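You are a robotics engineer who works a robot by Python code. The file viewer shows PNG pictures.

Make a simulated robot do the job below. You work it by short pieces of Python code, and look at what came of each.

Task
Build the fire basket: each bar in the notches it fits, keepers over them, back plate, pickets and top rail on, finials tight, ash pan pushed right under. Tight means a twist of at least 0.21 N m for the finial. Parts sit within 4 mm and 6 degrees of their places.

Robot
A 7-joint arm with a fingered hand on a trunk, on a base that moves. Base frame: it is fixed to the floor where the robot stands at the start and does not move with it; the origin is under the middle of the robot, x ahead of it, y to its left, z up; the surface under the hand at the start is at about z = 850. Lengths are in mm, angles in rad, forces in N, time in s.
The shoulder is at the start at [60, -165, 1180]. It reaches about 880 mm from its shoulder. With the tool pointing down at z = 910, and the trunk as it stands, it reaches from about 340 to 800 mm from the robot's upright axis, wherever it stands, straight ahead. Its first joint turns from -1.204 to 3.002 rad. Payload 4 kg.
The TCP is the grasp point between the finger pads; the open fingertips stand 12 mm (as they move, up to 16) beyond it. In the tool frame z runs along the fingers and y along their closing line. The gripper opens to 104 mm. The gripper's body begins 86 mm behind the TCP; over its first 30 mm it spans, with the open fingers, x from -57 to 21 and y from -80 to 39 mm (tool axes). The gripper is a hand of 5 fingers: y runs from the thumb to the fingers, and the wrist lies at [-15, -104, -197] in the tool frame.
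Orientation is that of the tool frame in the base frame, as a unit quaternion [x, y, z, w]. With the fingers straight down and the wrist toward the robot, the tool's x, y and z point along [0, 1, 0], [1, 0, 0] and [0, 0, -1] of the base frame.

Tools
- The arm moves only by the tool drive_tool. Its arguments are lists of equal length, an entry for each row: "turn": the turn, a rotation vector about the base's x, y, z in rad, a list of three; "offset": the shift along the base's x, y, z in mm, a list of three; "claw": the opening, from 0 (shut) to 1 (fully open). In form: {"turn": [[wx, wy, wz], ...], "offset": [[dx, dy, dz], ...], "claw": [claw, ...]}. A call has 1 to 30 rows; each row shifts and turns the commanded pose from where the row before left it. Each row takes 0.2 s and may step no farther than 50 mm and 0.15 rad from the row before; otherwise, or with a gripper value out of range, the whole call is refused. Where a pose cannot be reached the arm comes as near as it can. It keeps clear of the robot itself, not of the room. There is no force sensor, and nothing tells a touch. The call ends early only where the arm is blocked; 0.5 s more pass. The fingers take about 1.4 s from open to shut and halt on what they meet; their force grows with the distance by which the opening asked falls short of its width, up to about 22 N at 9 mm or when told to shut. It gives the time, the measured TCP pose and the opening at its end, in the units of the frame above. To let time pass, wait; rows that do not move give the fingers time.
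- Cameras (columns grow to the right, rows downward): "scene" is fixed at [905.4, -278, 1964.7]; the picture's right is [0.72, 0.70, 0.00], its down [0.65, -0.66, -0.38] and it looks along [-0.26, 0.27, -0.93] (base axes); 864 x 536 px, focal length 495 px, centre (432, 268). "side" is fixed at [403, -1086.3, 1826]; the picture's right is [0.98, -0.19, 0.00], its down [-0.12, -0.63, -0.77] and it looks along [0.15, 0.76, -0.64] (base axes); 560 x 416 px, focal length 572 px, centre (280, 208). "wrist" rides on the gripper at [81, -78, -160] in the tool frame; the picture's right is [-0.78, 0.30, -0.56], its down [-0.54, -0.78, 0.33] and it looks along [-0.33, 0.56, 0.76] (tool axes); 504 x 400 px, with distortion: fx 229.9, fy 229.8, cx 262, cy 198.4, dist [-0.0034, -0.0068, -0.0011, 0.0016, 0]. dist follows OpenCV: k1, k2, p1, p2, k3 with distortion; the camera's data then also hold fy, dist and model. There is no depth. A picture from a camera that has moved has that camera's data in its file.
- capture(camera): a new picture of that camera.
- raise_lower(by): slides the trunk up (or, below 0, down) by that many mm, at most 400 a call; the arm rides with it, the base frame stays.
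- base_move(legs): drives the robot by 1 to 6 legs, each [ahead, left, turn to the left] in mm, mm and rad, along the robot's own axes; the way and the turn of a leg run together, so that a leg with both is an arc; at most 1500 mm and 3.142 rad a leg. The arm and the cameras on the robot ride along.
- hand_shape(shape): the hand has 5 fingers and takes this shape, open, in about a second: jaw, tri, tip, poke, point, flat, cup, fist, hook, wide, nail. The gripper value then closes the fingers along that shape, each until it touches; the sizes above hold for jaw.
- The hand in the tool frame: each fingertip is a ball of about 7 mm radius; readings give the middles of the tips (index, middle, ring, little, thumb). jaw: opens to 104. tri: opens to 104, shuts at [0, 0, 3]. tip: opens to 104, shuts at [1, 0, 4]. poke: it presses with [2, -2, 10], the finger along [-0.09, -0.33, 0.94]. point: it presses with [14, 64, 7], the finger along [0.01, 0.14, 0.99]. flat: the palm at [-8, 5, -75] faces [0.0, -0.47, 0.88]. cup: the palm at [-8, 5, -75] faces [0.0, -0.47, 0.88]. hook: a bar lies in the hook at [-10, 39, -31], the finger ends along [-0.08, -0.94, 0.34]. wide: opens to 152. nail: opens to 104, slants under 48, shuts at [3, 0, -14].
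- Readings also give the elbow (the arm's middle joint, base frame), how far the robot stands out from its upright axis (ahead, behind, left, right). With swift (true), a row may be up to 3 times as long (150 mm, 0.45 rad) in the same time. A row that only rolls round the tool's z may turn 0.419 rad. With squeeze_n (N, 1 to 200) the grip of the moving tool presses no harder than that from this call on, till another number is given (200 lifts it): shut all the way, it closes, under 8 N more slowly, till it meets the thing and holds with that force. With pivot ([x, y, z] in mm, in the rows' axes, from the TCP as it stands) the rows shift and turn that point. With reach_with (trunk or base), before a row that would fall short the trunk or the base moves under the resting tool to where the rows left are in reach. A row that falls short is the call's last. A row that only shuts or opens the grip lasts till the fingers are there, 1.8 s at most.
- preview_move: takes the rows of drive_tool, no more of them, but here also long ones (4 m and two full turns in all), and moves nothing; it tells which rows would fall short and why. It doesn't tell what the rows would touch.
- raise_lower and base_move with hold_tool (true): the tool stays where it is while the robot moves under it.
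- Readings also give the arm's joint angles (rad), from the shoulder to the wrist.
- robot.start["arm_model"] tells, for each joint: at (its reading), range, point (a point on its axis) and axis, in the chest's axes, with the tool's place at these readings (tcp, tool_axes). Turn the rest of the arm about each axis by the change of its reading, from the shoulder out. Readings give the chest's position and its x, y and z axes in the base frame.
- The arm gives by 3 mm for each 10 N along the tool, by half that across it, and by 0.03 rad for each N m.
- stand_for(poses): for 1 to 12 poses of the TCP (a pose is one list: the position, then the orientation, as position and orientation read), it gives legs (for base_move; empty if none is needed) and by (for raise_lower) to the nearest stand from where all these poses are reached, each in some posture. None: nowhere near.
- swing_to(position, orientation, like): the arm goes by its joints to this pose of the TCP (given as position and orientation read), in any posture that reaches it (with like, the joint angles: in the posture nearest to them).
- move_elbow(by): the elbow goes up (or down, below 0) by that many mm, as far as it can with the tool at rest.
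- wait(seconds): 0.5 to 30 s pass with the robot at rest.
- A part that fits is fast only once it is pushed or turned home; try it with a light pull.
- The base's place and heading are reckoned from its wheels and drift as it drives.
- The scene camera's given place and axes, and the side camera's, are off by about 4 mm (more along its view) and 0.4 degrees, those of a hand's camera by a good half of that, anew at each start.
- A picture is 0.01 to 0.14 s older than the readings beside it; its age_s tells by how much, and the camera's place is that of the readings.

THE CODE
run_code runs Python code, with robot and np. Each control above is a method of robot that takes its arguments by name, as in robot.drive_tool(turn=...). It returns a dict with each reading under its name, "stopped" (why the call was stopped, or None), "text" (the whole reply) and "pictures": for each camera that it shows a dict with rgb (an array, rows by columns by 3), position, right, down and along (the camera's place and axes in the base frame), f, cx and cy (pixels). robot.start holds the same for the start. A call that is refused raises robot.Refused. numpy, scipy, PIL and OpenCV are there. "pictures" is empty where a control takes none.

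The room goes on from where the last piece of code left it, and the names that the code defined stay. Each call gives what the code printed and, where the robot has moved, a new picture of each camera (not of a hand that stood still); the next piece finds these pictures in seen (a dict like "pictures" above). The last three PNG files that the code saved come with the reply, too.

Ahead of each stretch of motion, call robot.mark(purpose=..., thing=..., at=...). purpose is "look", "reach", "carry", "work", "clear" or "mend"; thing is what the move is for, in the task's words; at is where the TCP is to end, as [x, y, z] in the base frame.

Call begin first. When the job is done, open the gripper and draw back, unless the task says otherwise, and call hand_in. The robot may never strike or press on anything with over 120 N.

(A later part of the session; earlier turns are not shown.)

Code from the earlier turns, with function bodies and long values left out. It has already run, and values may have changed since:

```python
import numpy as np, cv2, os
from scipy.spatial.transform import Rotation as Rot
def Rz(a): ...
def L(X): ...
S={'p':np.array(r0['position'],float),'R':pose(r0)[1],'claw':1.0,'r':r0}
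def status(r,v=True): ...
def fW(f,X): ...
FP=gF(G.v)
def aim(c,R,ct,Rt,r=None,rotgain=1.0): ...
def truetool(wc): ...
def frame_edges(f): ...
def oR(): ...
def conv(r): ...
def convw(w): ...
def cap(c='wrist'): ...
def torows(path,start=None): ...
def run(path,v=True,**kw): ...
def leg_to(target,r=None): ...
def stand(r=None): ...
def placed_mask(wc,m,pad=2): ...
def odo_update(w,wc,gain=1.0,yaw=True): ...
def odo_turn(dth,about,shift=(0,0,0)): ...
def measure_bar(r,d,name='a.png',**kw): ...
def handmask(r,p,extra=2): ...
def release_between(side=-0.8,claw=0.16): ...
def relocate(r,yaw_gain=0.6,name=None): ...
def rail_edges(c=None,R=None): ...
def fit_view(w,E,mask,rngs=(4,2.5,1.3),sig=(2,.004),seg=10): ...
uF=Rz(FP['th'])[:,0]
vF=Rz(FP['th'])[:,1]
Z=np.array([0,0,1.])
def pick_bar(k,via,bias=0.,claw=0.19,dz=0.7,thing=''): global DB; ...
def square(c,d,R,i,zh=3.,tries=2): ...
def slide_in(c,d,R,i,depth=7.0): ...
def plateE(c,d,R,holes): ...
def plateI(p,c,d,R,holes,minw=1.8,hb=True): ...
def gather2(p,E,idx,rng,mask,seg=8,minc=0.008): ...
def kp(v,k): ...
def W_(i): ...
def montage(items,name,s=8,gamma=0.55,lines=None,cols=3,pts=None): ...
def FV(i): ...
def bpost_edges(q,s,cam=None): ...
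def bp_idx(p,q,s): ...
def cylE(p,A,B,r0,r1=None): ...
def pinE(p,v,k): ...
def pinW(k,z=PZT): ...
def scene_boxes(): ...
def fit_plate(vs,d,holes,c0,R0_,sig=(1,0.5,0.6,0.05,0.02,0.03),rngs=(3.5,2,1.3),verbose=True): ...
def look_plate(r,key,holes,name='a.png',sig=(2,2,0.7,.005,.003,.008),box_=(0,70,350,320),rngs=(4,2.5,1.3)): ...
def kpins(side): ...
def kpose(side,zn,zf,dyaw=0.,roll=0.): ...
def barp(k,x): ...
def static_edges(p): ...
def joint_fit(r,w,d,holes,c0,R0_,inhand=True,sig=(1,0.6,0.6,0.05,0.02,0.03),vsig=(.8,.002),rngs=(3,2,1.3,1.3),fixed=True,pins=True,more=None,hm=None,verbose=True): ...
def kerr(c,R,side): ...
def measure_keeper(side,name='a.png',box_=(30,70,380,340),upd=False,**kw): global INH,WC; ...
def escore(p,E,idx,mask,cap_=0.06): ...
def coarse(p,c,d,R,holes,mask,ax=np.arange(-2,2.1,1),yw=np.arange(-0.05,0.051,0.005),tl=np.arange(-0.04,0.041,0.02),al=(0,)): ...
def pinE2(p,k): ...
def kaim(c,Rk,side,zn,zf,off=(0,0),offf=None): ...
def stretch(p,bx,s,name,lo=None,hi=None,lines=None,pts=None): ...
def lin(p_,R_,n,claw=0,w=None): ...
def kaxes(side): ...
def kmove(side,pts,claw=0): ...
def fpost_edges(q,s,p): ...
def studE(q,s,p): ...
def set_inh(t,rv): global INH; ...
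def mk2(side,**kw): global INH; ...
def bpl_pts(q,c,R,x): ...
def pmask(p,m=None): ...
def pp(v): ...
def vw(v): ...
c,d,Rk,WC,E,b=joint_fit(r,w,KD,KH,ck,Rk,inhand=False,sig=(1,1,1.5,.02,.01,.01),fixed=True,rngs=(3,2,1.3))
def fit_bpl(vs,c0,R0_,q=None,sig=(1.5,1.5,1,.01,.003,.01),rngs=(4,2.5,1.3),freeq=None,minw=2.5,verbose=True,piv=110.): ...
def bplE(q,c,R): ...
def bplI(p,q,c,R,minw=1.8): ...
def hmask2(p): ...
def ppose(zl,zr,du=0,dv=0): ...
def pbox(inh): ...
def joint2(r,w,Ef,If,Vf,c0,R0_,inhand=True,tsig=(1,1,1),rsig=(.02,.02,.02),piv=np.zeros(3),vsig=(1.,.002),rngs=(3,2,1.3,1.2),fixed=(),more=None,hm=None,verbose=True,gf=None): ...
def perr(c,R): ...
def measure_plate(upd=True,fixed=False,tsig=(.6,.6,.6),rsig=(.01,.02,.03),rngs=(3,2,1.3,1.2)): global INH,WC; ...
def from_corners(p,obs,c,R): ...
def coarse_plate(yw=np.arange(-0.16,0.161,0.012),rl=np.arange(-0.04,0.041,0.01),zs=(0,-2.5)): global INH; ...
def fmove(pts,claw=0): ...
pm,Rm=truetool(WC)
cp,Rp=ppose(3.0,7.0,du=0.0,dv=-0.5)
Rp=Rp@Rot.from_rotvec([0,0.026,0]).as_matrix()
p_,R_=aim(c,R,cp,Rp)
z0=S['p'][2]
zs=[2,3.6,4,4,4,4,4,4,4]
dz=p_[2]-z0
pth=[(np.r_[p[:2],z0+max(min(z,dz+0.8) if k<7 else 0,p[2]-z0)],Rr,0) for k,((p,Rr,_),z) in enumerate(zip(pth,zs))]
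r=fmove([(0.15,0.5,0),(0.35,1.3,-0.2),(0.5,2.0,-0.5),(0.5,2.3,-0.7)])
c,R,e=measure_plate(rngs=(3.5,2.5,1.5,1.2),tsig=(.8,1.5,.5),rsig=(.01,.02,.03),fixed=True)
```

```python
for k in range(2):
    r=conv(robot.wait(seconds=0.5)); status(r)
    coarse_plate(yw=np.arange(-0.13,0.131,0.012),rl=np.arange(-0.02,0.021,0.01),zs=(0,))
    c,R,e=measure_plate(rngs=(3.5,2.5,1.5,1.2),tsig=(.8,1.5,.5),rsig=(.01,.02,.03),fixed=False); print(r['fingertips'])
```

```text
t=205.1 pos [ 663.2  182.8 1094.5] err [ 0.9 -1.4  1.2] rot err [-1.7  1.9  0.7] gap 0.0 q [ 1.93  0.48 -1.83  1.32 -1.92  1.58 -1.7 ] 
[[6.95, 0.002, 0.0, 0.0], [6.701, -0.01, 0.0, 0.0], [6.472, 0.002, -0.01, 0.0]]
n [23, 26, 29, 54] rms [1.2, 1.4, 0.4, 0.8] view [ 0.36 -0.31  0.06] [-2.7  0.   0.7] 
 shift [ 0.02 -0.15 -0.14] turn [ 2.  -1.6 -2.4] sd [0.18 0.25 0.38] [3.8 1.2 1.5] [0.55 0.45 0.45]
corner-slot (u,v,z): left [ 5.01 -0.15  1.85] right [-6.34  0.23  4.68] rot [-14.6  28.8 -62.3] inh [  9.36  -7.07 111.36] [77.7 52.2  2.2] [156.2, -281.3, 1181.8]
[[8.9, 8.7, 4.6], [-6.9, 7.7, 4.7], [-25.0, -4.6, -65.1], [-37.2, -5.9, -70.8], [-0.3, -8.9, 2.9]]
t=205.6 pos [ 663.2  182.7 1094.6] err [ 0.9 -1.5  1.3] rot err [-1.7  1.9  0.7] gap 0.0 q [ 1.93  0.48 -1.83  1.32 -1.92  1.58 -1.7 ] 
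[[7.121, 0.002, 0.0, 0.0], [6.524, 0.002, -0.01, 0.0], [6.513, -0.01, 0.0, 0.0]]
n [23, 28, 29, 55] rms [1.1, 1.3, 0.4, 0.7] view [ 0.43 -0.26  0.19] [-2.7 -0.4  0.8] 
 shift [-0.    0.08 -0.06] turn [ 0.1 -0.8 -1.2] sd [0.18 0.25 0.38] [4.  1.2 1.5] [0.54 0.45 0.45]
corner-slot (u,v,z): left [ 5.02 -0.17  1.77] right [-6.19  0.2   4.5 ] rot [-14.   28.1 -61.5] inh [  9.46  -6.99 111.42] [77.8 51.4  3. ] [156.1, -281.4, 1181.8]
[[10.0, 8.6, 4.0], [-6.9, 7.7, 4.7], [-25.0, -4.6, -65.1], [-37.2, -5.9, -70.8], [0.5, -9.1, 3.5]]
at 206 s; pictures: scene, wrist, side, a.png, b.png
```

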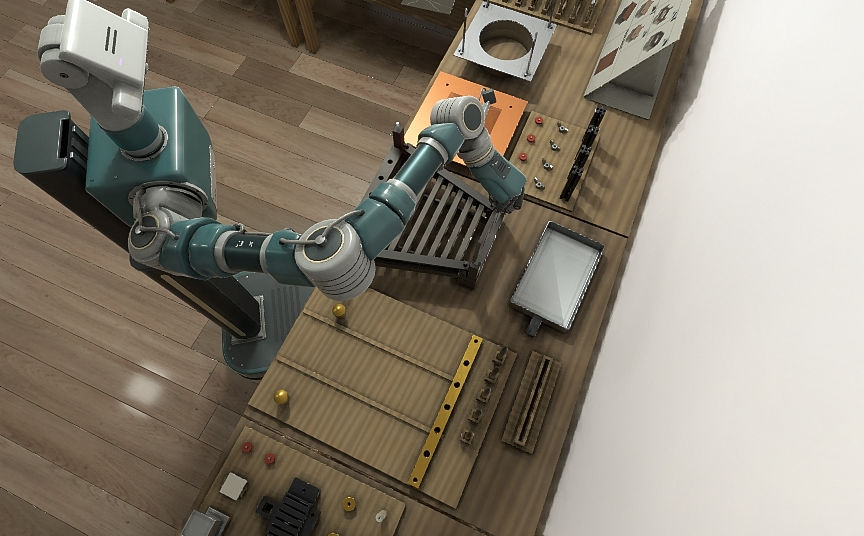

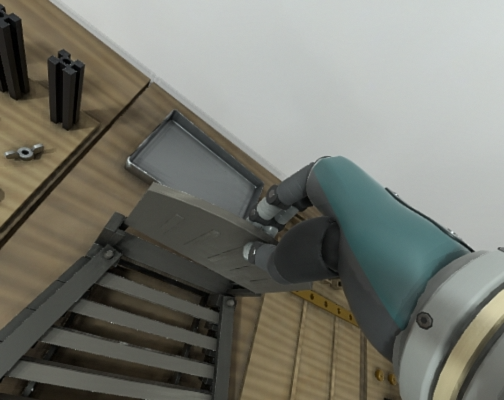

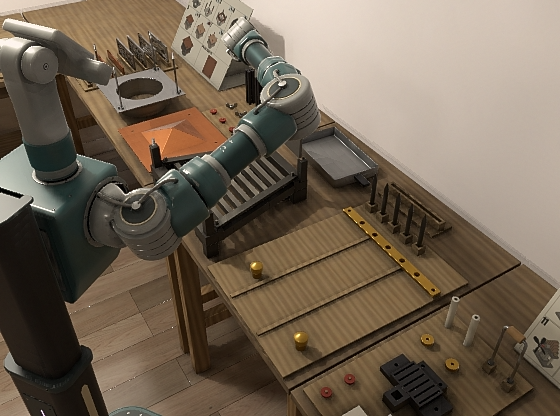

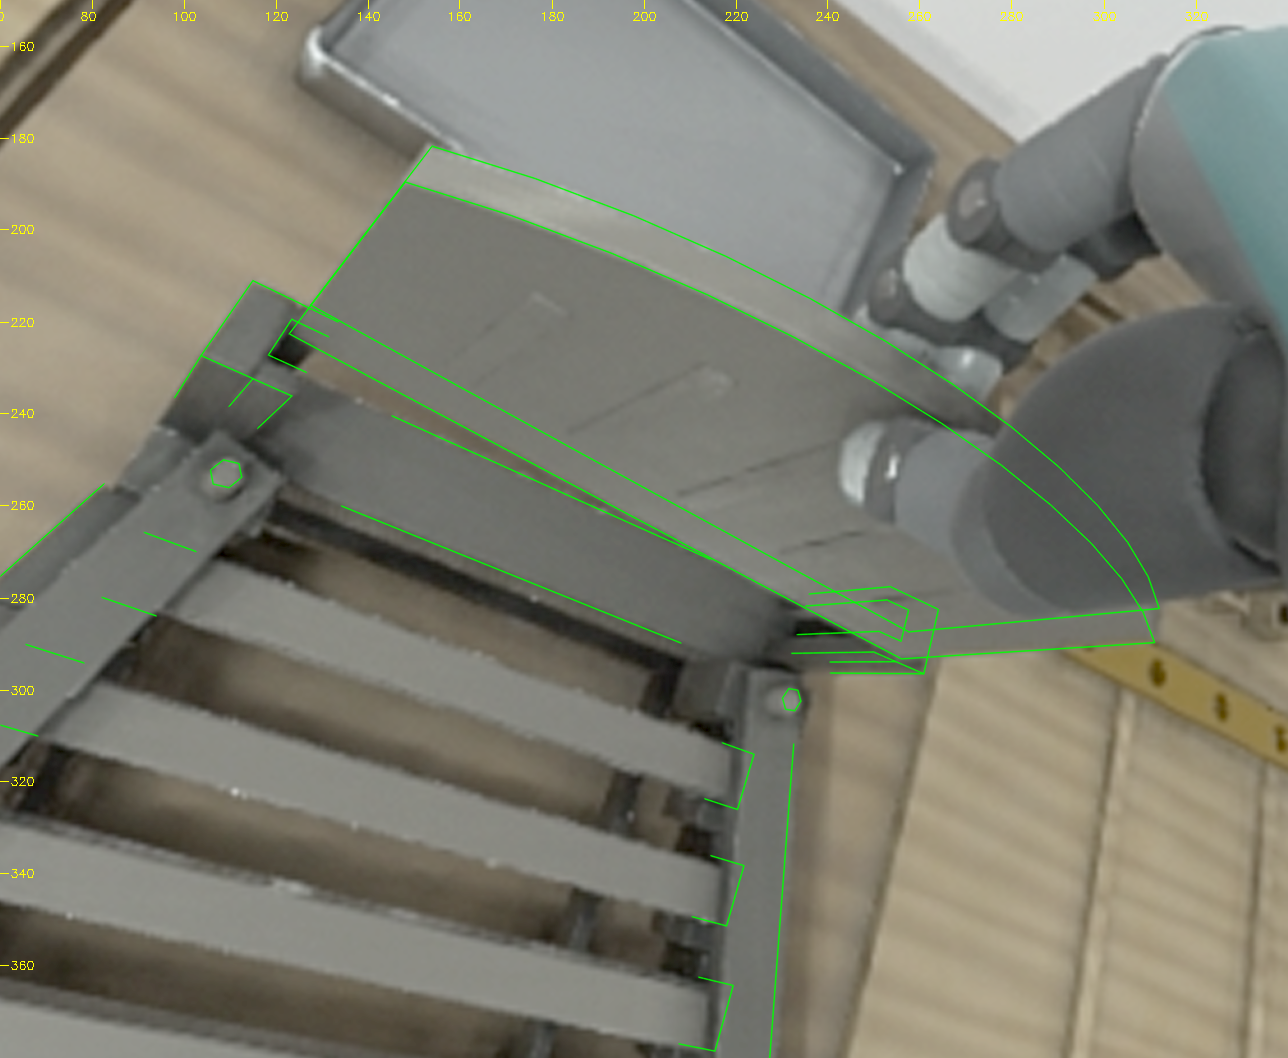

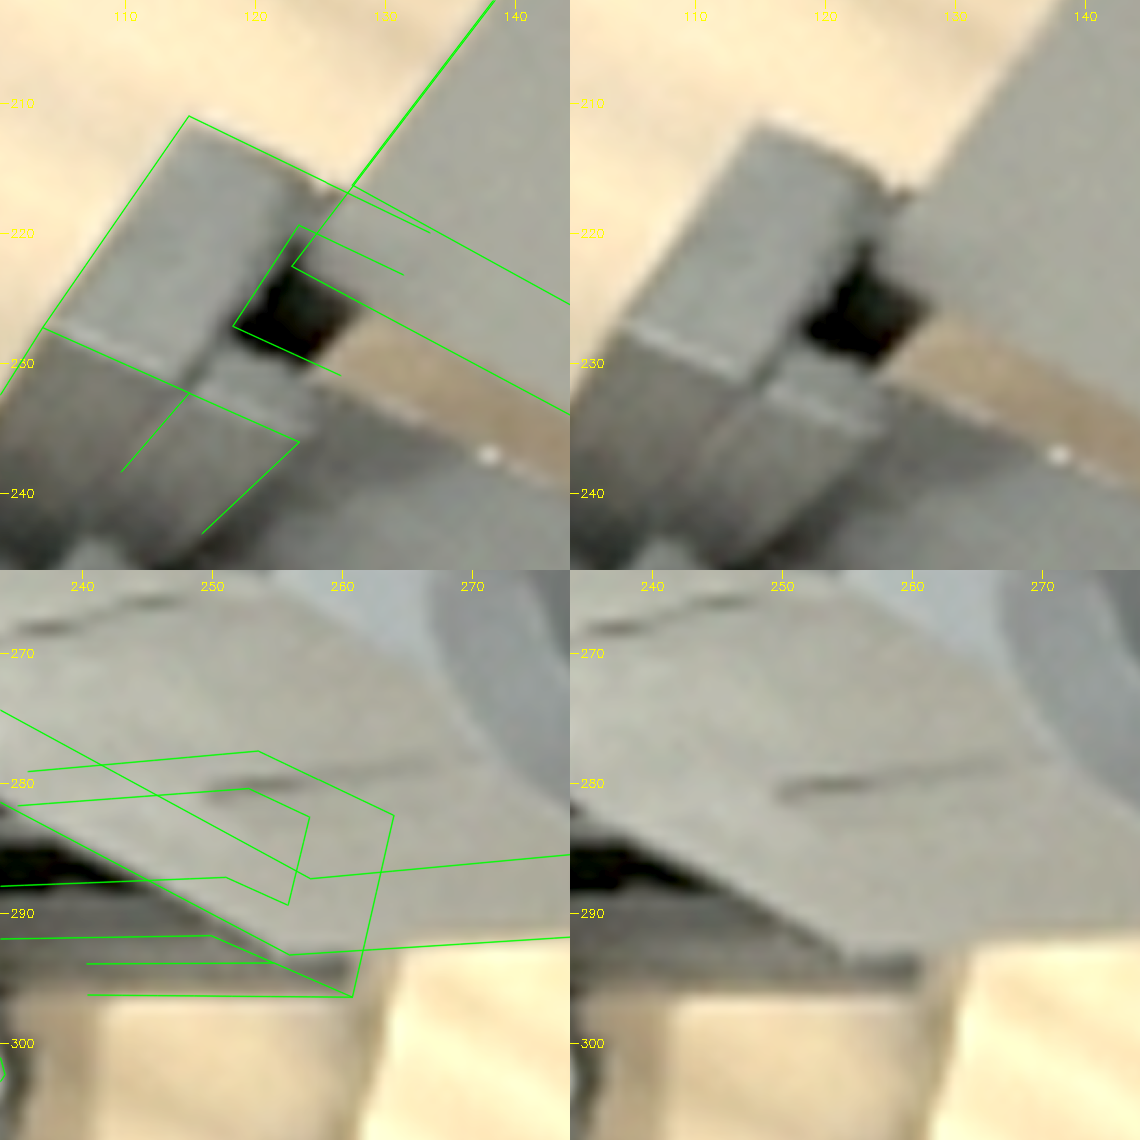

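```python
cp,Rp=ppose(1.5,5.2,du=0.0,dv=-0.2); Rp=Rp@Rot.from_rotvec([0,0.028,0]).as_matrix()
p_,R_=aim(c,R,cp,Rp); print(np.round(L(p_-S['p']),1),Rot.from_matrix(R_@S['R'].T).as_rotvec().round(3))
r=run(lin(p_,R_,4))
def mp():
    coarse_plate(yw=np.arange(-0.16,0.161,0.012),rl=np.arange(-0.02,0.021,0.01),zs=(0,))
    return measure_plate(rngs=(3.5,2.5,1.5,1.2),tsig=(.8,1.5,.5),rsig=(.01,.02,.03),fixed=False)
c,R,e=mp()
if abs(e[0][0])<1.3 and e[0][1]<0.8:
    du=-e[0][0]*0.8
    r=fmove([(du,0,-0.8),(du,0,-2.2),(du,0,-3.6)]); c,R,e=mp()
```

```text
[0.6 0.7 0.2] [-0.005 -0.001  0.061]
t=206.8 pos [ 662.9  184.5 1095.2] err [ 0.3 -0.5  1.6] rot err [-6.1  1.2 -3.5] gap 0.0 q [ 1.93  0.48 -1.83  1.33 -1.92  1.56 -1.75] 
[[6.199, -0.016, 0.0, 0.0], [6.143, -0.016, -0.01, 0.0], [5.806, -0.028, 0.0, 0.0]]
n [21, 29, 28, 57] rms [1.0, 1.9, 0.5, 1.0] view [-0.32  0.19  0.23] [-3.7 -0.4  2.7] 
 shift [-0.19  0.96 -0.48] turn [ 9.2 -6.5 -0.5] sd [0.17 0.21 0.33] [3.4 1.2 1.4] [0.55 0.46 0.47]
corner-slot (u,v,z): left [3.31 2.04 0.97] right [-1.1   2.12  3.69] rot [-14.6  21.8 -24.3] inh [ 11.39  -6.5  111.77] [ 86.5  45.5 -14. ] [156.2, -281.4, 1181.8]
at 207 s; pictures: scene, wrist, side, a.png, b.png
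```

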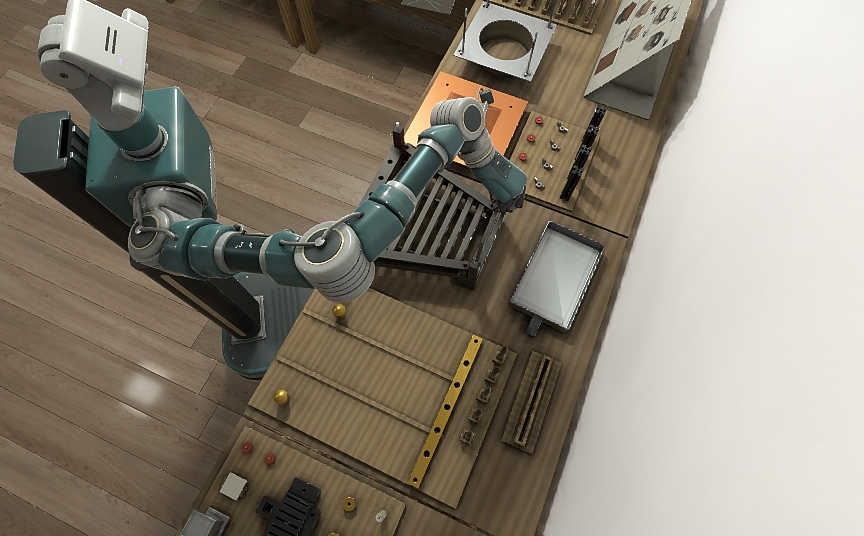

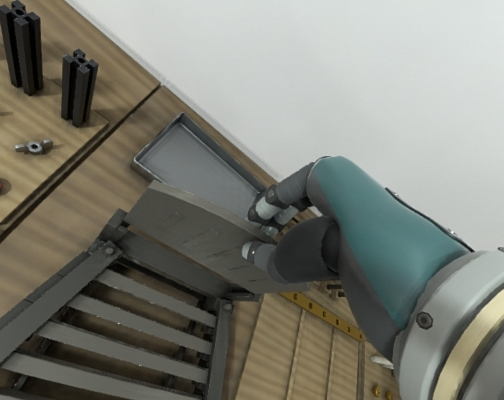

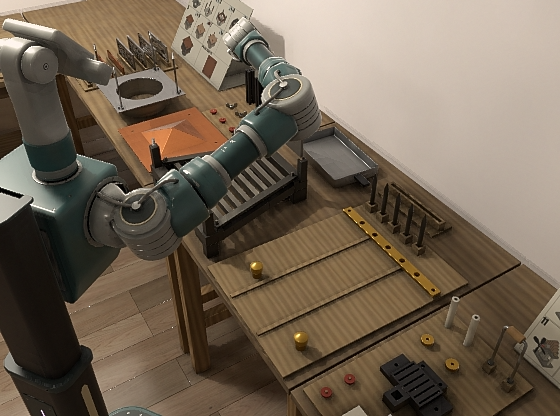

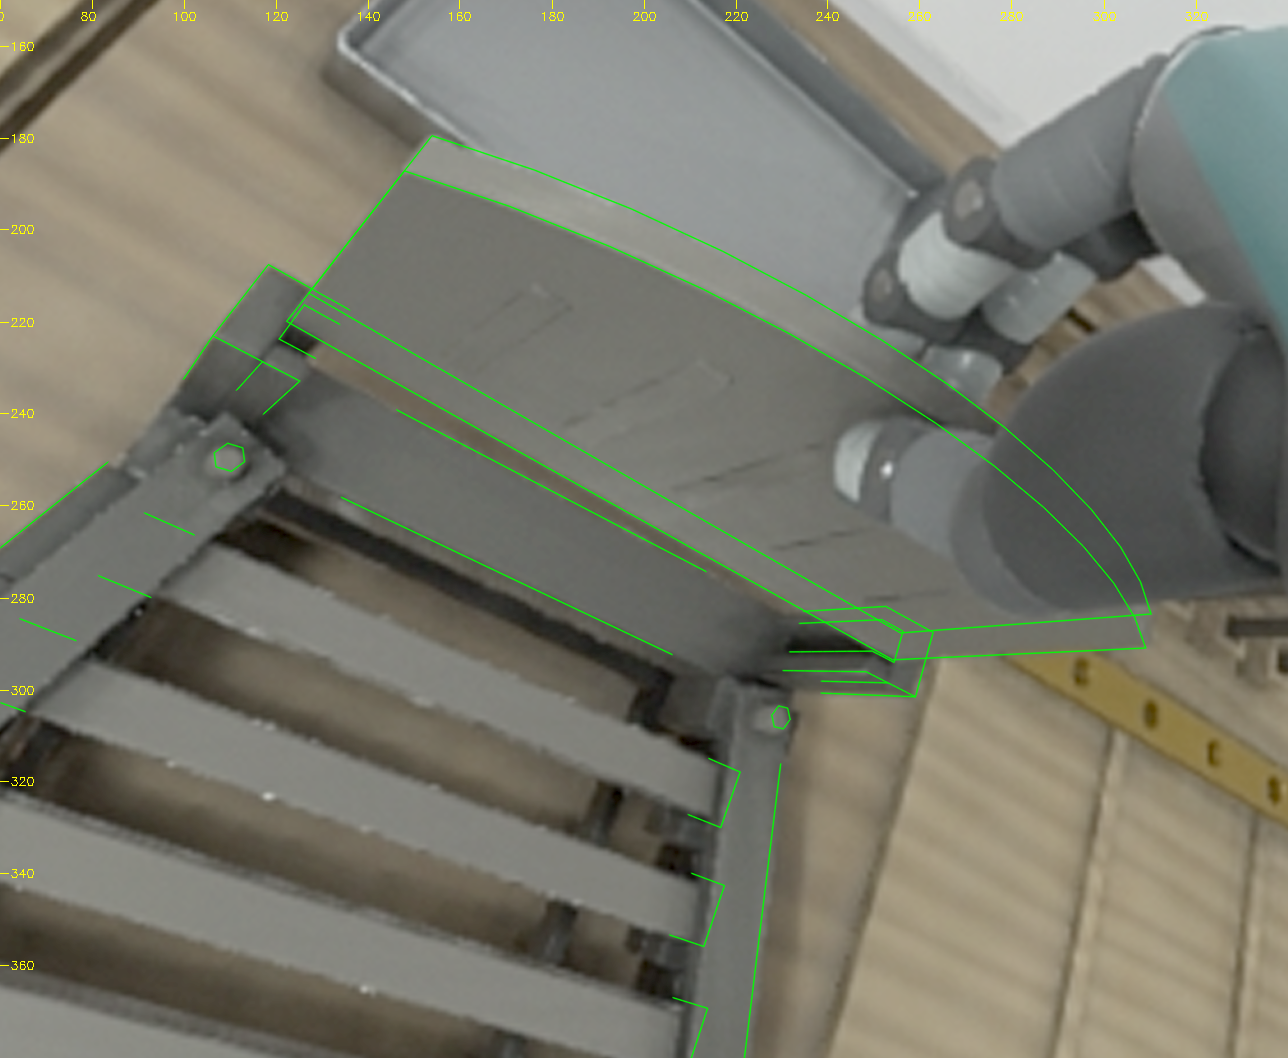

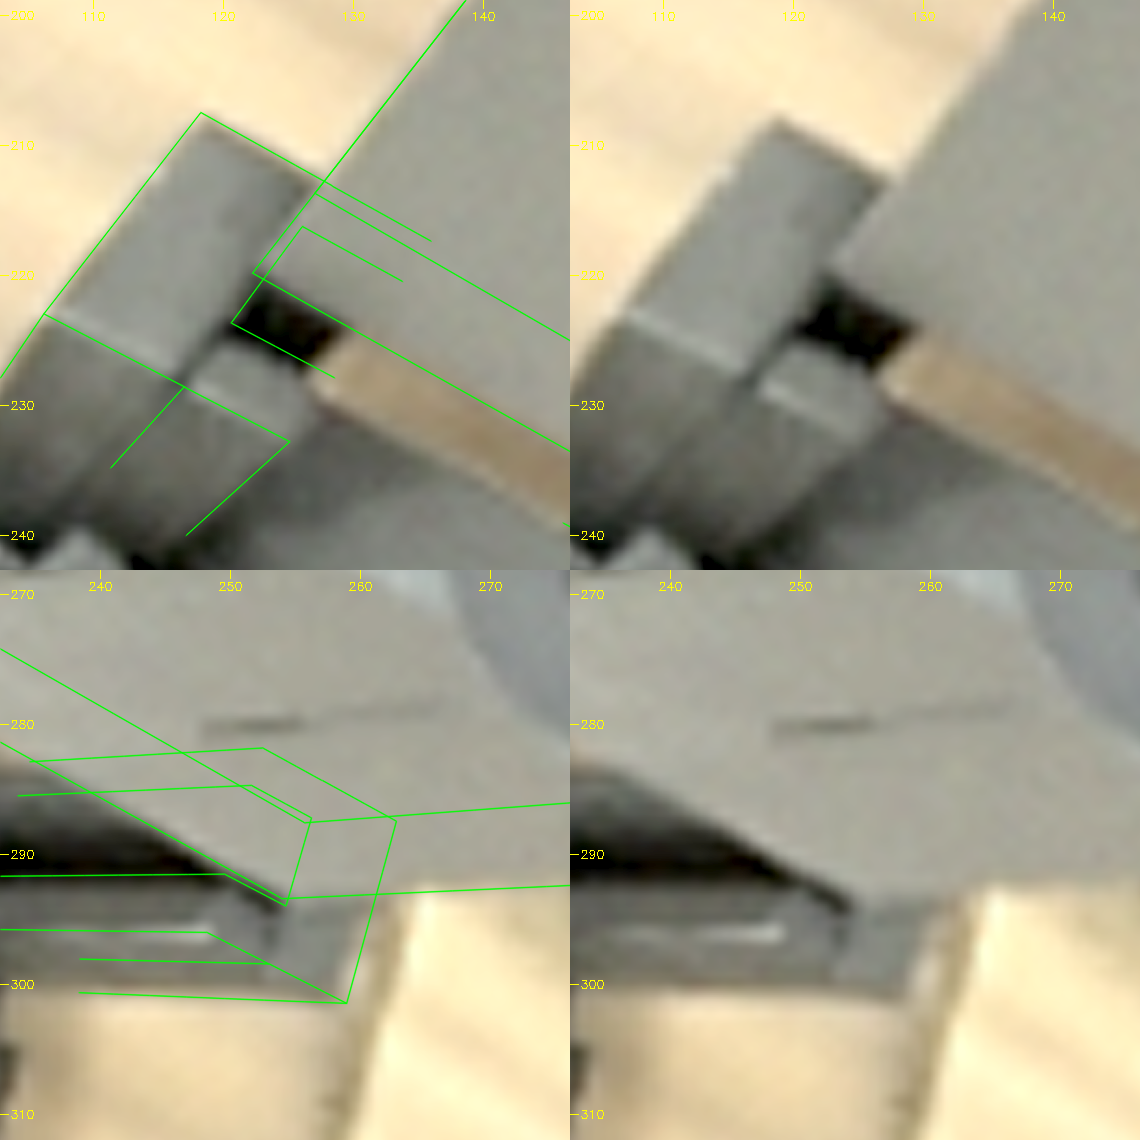

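```python
cp,Rp=ppose(1.8,5.6,du=0.0,dv=-0.9); Rp=Rp@Rot.from_rotvec([0,0.023,0]).as_matrix()
p_,R_=aim(c,R,cp,Rp); print(np.round(L(p_-S['p']),1),Rot.from_matrix(R_@S['R'].T).as_rotvec().round(3))
pth=lin(p_,R_,3); pth[0]=(pth[0][0]+[0,0,0.7],*pth[0][1:])
r=run(pth)
c,R,e=mp()
if abs(e[0][0])<1.4 and e[0][1]<0.9:
    du=-e[0][0]*0.9
    r=fmove([(du,0,-1.0),(du,0,-2.8),(du,0,-4.3)]); c,R,e=mp()
```

```text
[-0.9 -2.2  1.4] [-0.006 -0.001  0.024]
t=207.8 pos [ 661.9  181.9 1096.3] err [-0.5 -0.7  1.4] rot err [ 1.8  3.5 -1.5] gap 0.0 q [ 1.94  0.5  -1.82  1.36 -1.92  1.55 -1.76] 
[[6.834, -0.016, 0.01, 0.0], [6.461, -0.004, 0.01, 0.0], [6.26, -0.016, 0.02, 0.0]]
n [19, 28, 28, 56] rms [1.0, 1.4, 0.5, 1.0] view [ 0.07 -0.04  0.03] [-2.2  0.4  1.5] 
 shift [-0.12 -0.07 -0.07] turn [-7.7  0.1  0.5] sd [0.17 0.22 0.32] [3.4 1.2 1.4] [0.54 0.47 0.43]
corner-slot (u,v,z): left [-0.86 -0.83  2.33] right [-3.03 -0.78  6.23] rot [-21.1  30.7 -12.2] inh [ 10.56  -7.74 111.85] [ 78.5  56.3 -28.9] [156.3, -281.4, 1181.8]
t=208.7 pos [ 662.1  183.2 1092.6] err [-1.1  0.3  2. ] rot err [ 2.9  5.2 -1.5] gap 0.0 q [ 1.93  0.5  -1.83  1.35 -1.93  1.54 -1.76] 
[[6.05, -0.016, -0.01, 0.0], [5.83, -0.004, -0.01, 0.0], [5.701, -0.016, 0.0, 0.0]]
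n [20, 26, 29, 56] rms [0.9, 1.5, 0.5, 1.1] view [1.14 0.19 0.21] [-2.6  1.7  1.3] 
 shift [ 0.21  0.47 -0.43] turn [26.8  2.  15.7] sd [0.18 0.28 0.35] [4.3 1.2 1.6] [0.54 0.46 0.46]
corner-slot (u,v,z): left [1.23 2.85 0.93] right [-1.26  2.87  0.01] rot [  5.2  23.2 -13.6] inh [ 13.79  -6.55 112.05] [105.1  47.8 -30.2] [156.1, -281.6, 1181.8]
at 209 s; pictures: scene, wrist, side, a.png, b.png
```

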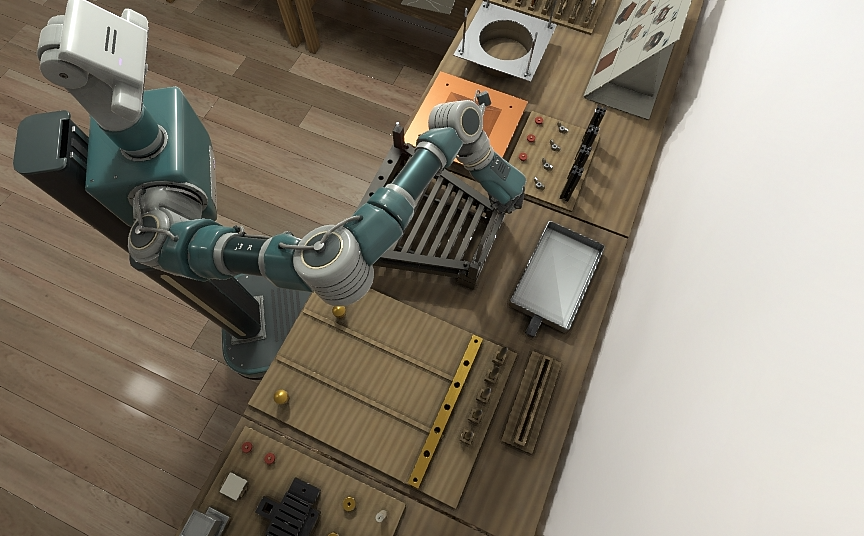

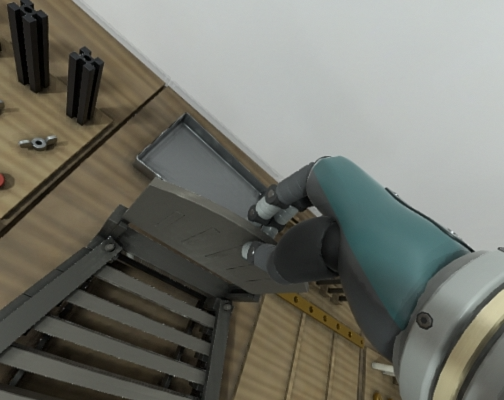

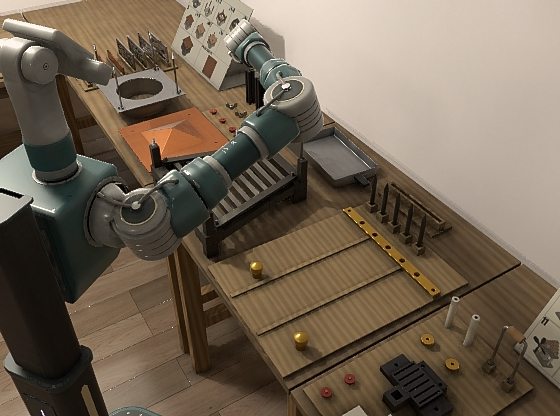

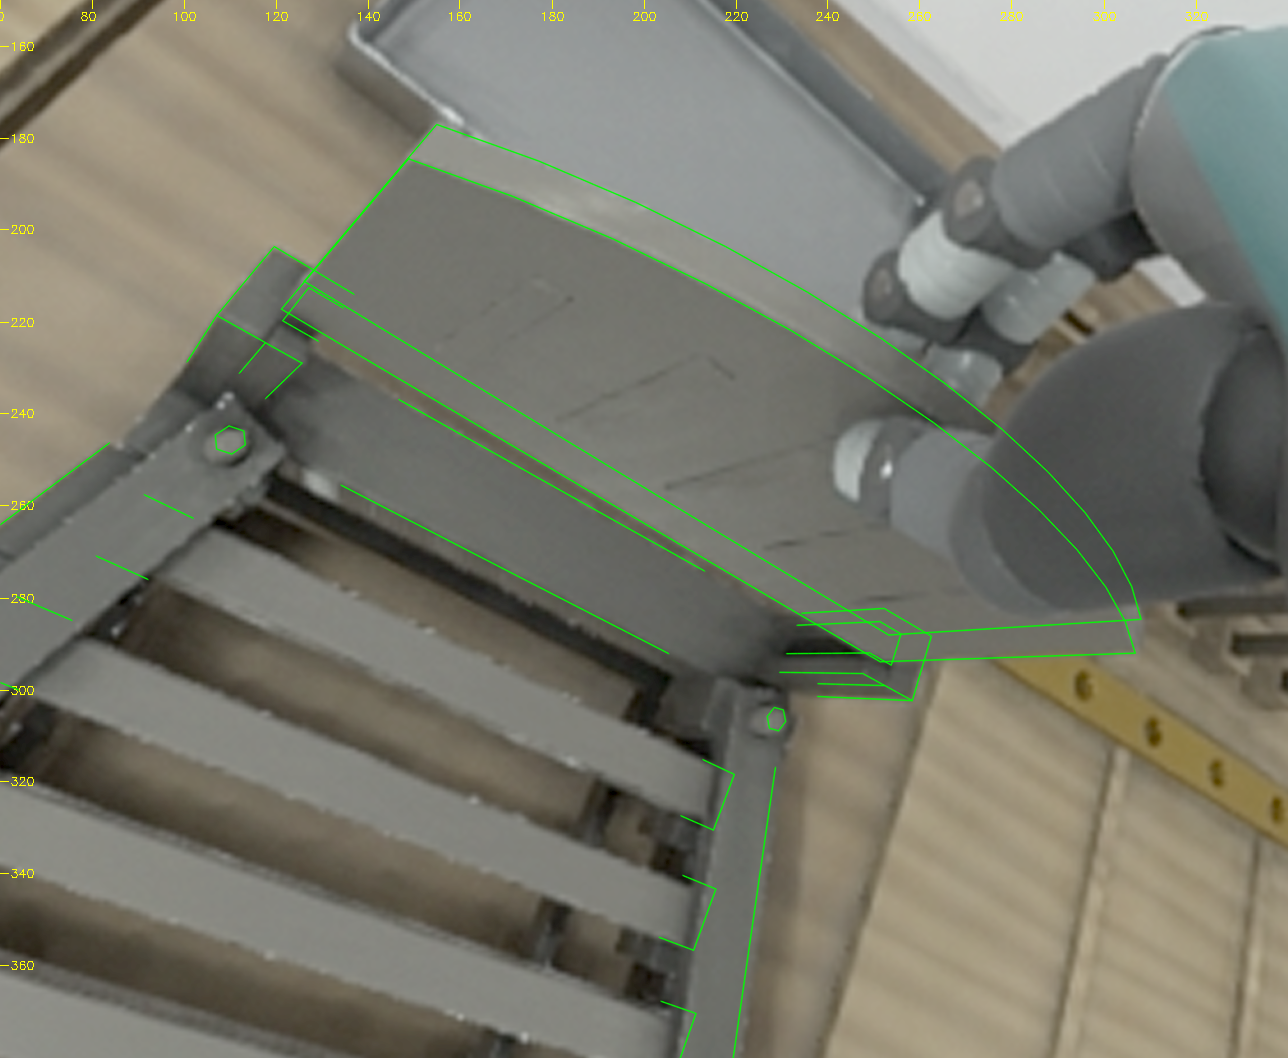

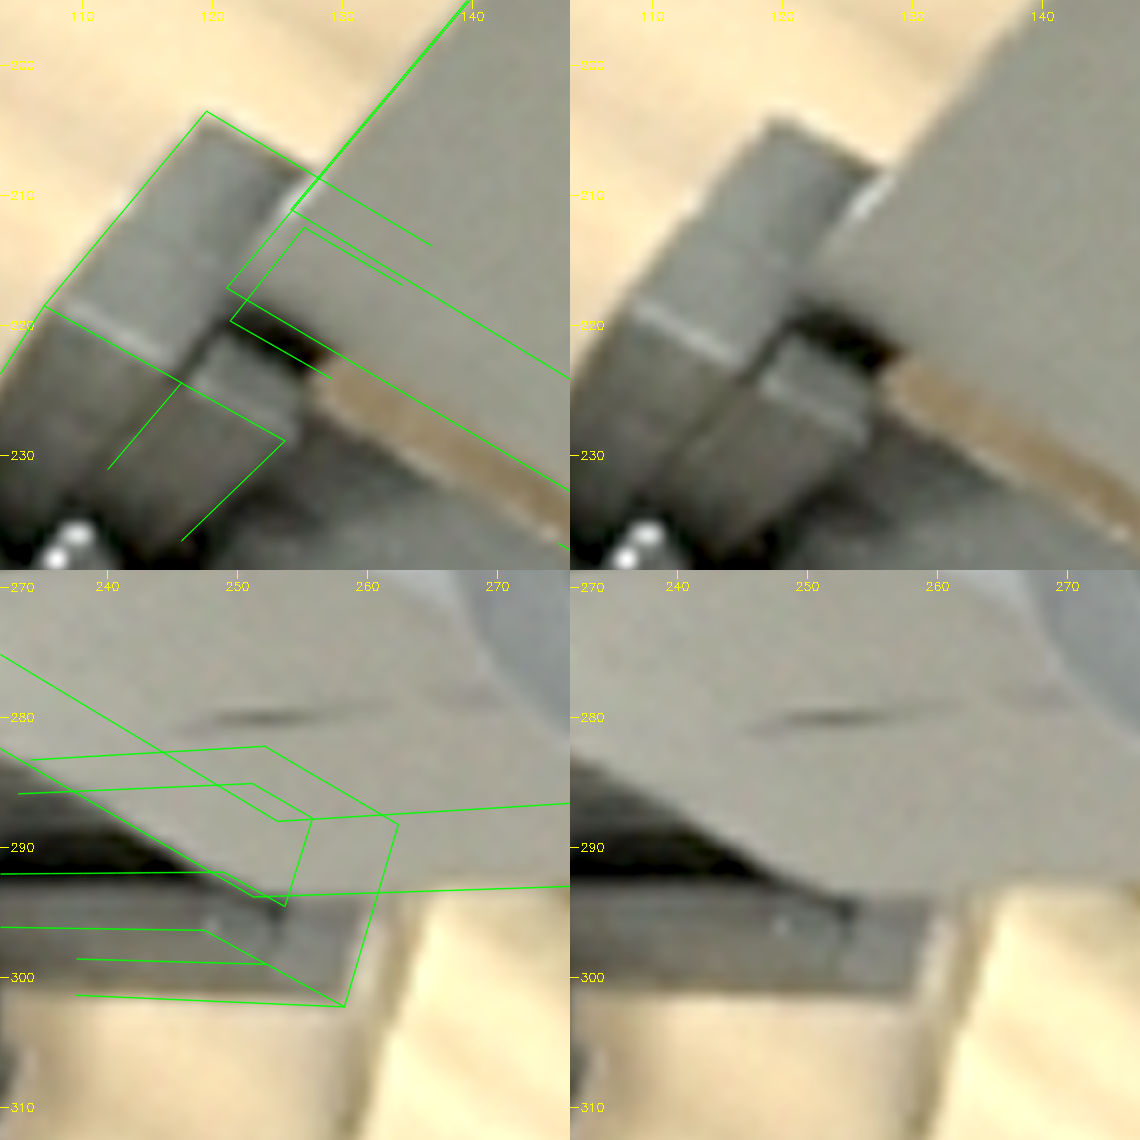

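```python
r=fmove([(0,-0.7,0.2,0.008),(0,-1.7,0.2,0.014),(0,-2.6,0,0.016),(0,-3.2,-0.6,0.016),(0,-3.2,-1.6,0.016)])
c,R,e=mp(); print(r['fingertips'])
```

```text
t=210.2 pos [ 662.5  178.2 1091.6] err [-1.8 -1.7  2.6] rot err [ 1.4  4.1 -4.8] gap 0.0 q [ 1.93  0.51 -1.83  1.37 -1.93  1.53 -1.77] 
[[6.039, -0.016, 0.0, 0.0], [5.856, -0.028, 0.0, 0.0], [5.848, -0.016, -0.01, 0.0]]
n [20, 28, 29, 54] rms [1.0, 1.4, 0.6, 1.0] view [ 0.04 -0.72  0.75] [-1.6  0.7  1.4] 
 shift [ 0.16 -0.14 -0.37] turn [27.6 -1.3  5.8] sd [0.2  0.23 0.36] [3.9 1.3 1.5] [0.53 0.46 0.43]
corner-slot (u,v,z): left [0.82 1.39 0.81] right [-1.23  1.49 -4.89] rot [ 31.3  21.3 -10.9] inh [ 16.53  -6.14 112.11] [132.4  46.3 -41.2] [156.1, -281.8, 1181.8]
[[10.0, 7.8, 4.1], [-8.1, 6.3, 5.0], [-25.0, -4.6, -65.1], [-37.2, -5.9, -70.8], [2.3, -8.9, 2.7]]
at 210 s; pictures: scene, wrist, side, a.png, b.png
```

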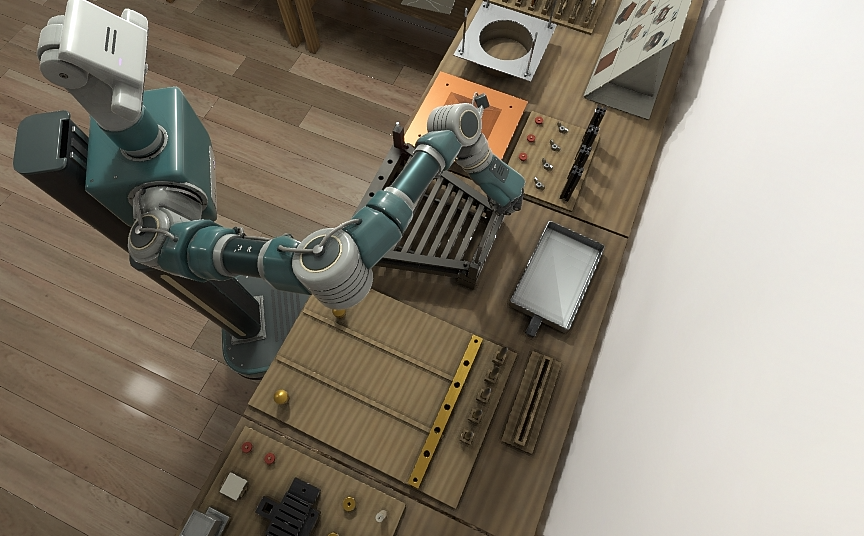

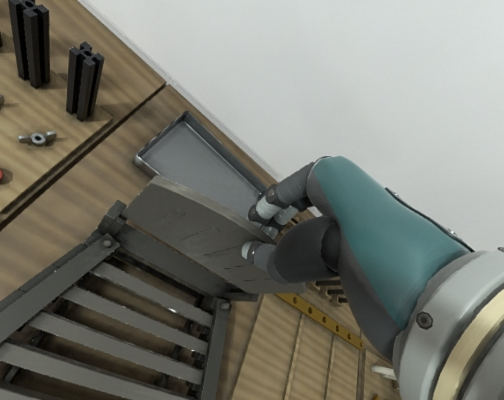

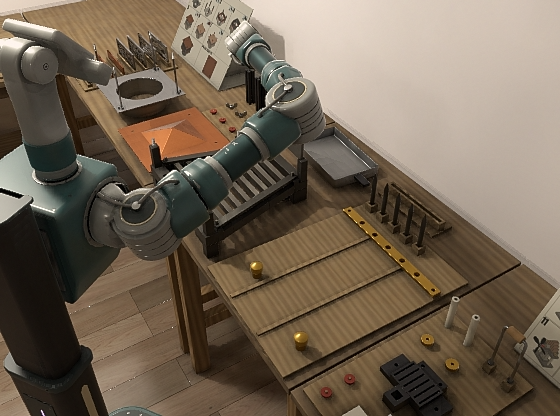

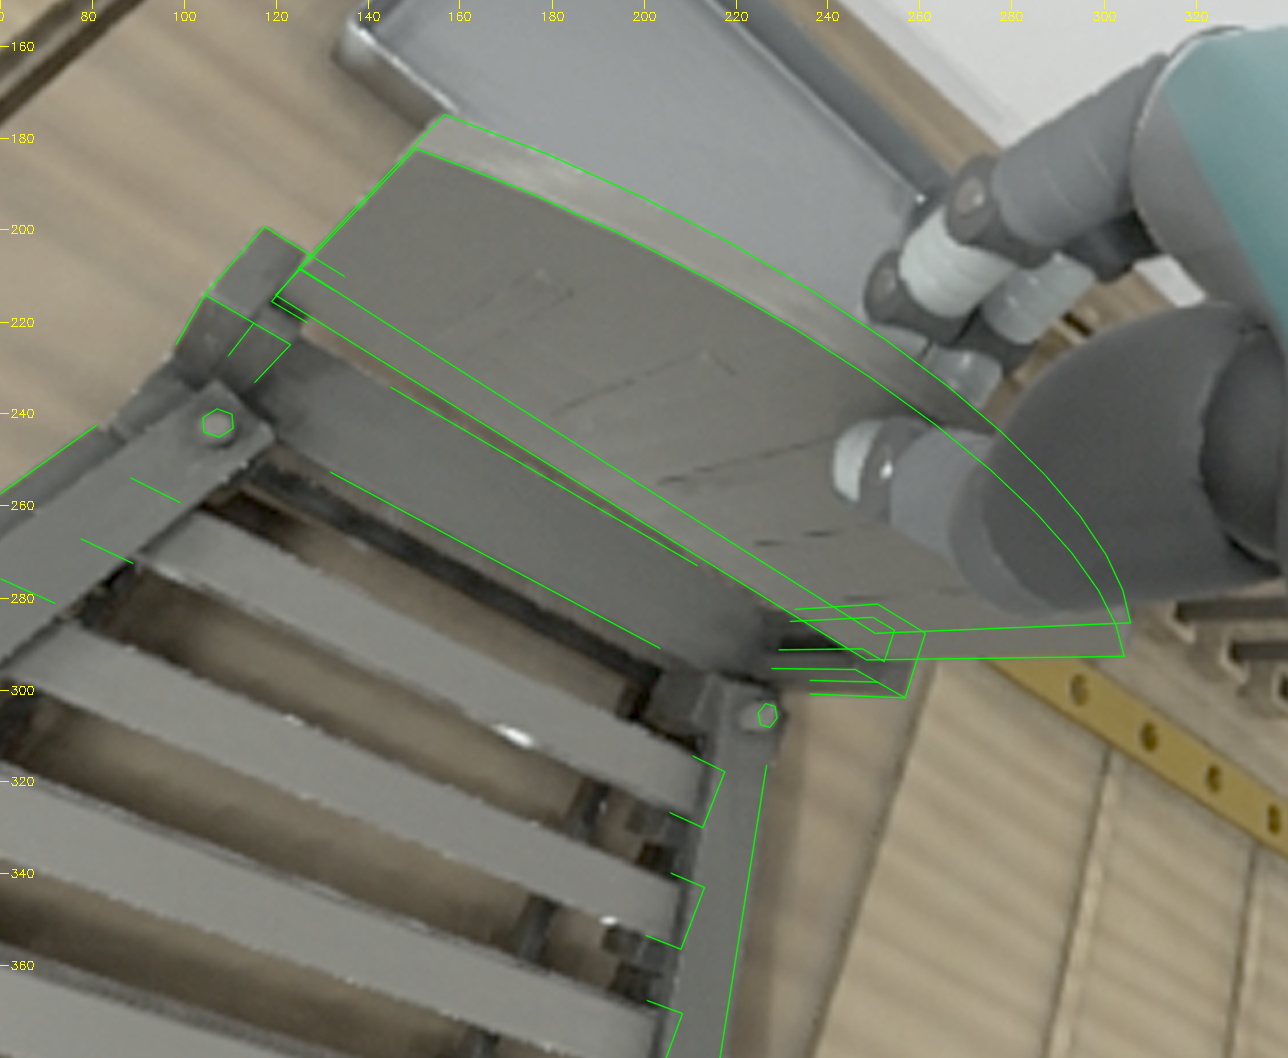

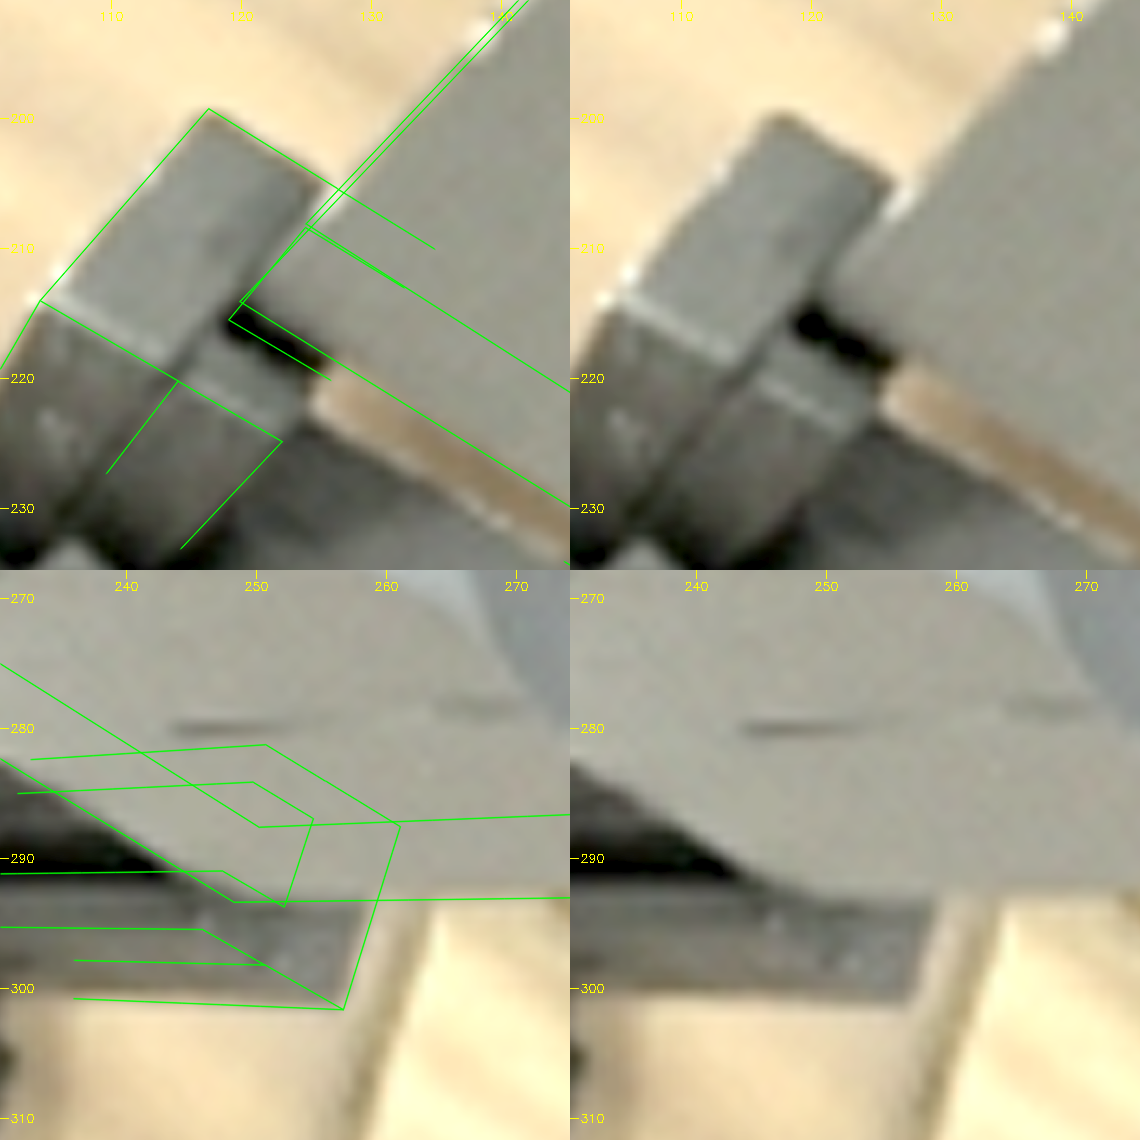

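```python
p_=S['p'].copy(); R_=S['R']
r=run([(p_+uF*a+vF*b_+Z*z,Rot.from_rotvec(uF*t).as_matrix()@Rz(y)@R_,0) for a,b_,z,t,y in ((-0.3,0,0.2,-0.006,0.004),(-0.7,0,0.2,-0.013,0.009),(-1.1,0,0,-0.02,0.013),(-1.3,0,-0.5,-0.024,0.015))])
c,R,e=mp(); print(r['fingertips'])
```

```text
t=211.4 pos [ 662.6  178.3 1092. ] err [-0.5 -1.1  3.5] rot err [-1.   5.2 -4.2] gap 0.0 q [ 1.93  0.5  -1.83  1.36 -1.93  1.54 -1.79] 
[[6.065, -0.016, -0.02, 0.0], [6.026, -0.016, -0.01, 0.0], [5.885, -0.028, -0.01, 0.0]]
n [20, 25, 24, 56] rms [0.9, 1.1, 0.5, 1.3] view [ 0.2  -0.17  0.79] [-2.7  0.5  1.8] 
 shift [ 0.18  0.08 -0.44] turn [16.   8.6  1.1] sd [0.17 0.32 0.33] [4.4 1.2 1.7] [0.54 0.46 0.45]
corner-slot (u,v,z): left [ 1.1   0.74 -0.24] right [-0.75  0.8  -4.41] rot [22.8 12.9 -9.9] inh [ 18.25  -4.61 112.37] [147.9  35.5 -57. ] [156.1, -281.9, 1181.8]
[[10.0, 7.8, 4.1], [-8.1, 6.3, 5.0], [-25.0, -4.6, -65.1], [-37.2, -5.9, -70.8], [1.8, -9.2, 3.5]]
at 211 s; pictures: scene, wrist, side, a.png, b.png
```

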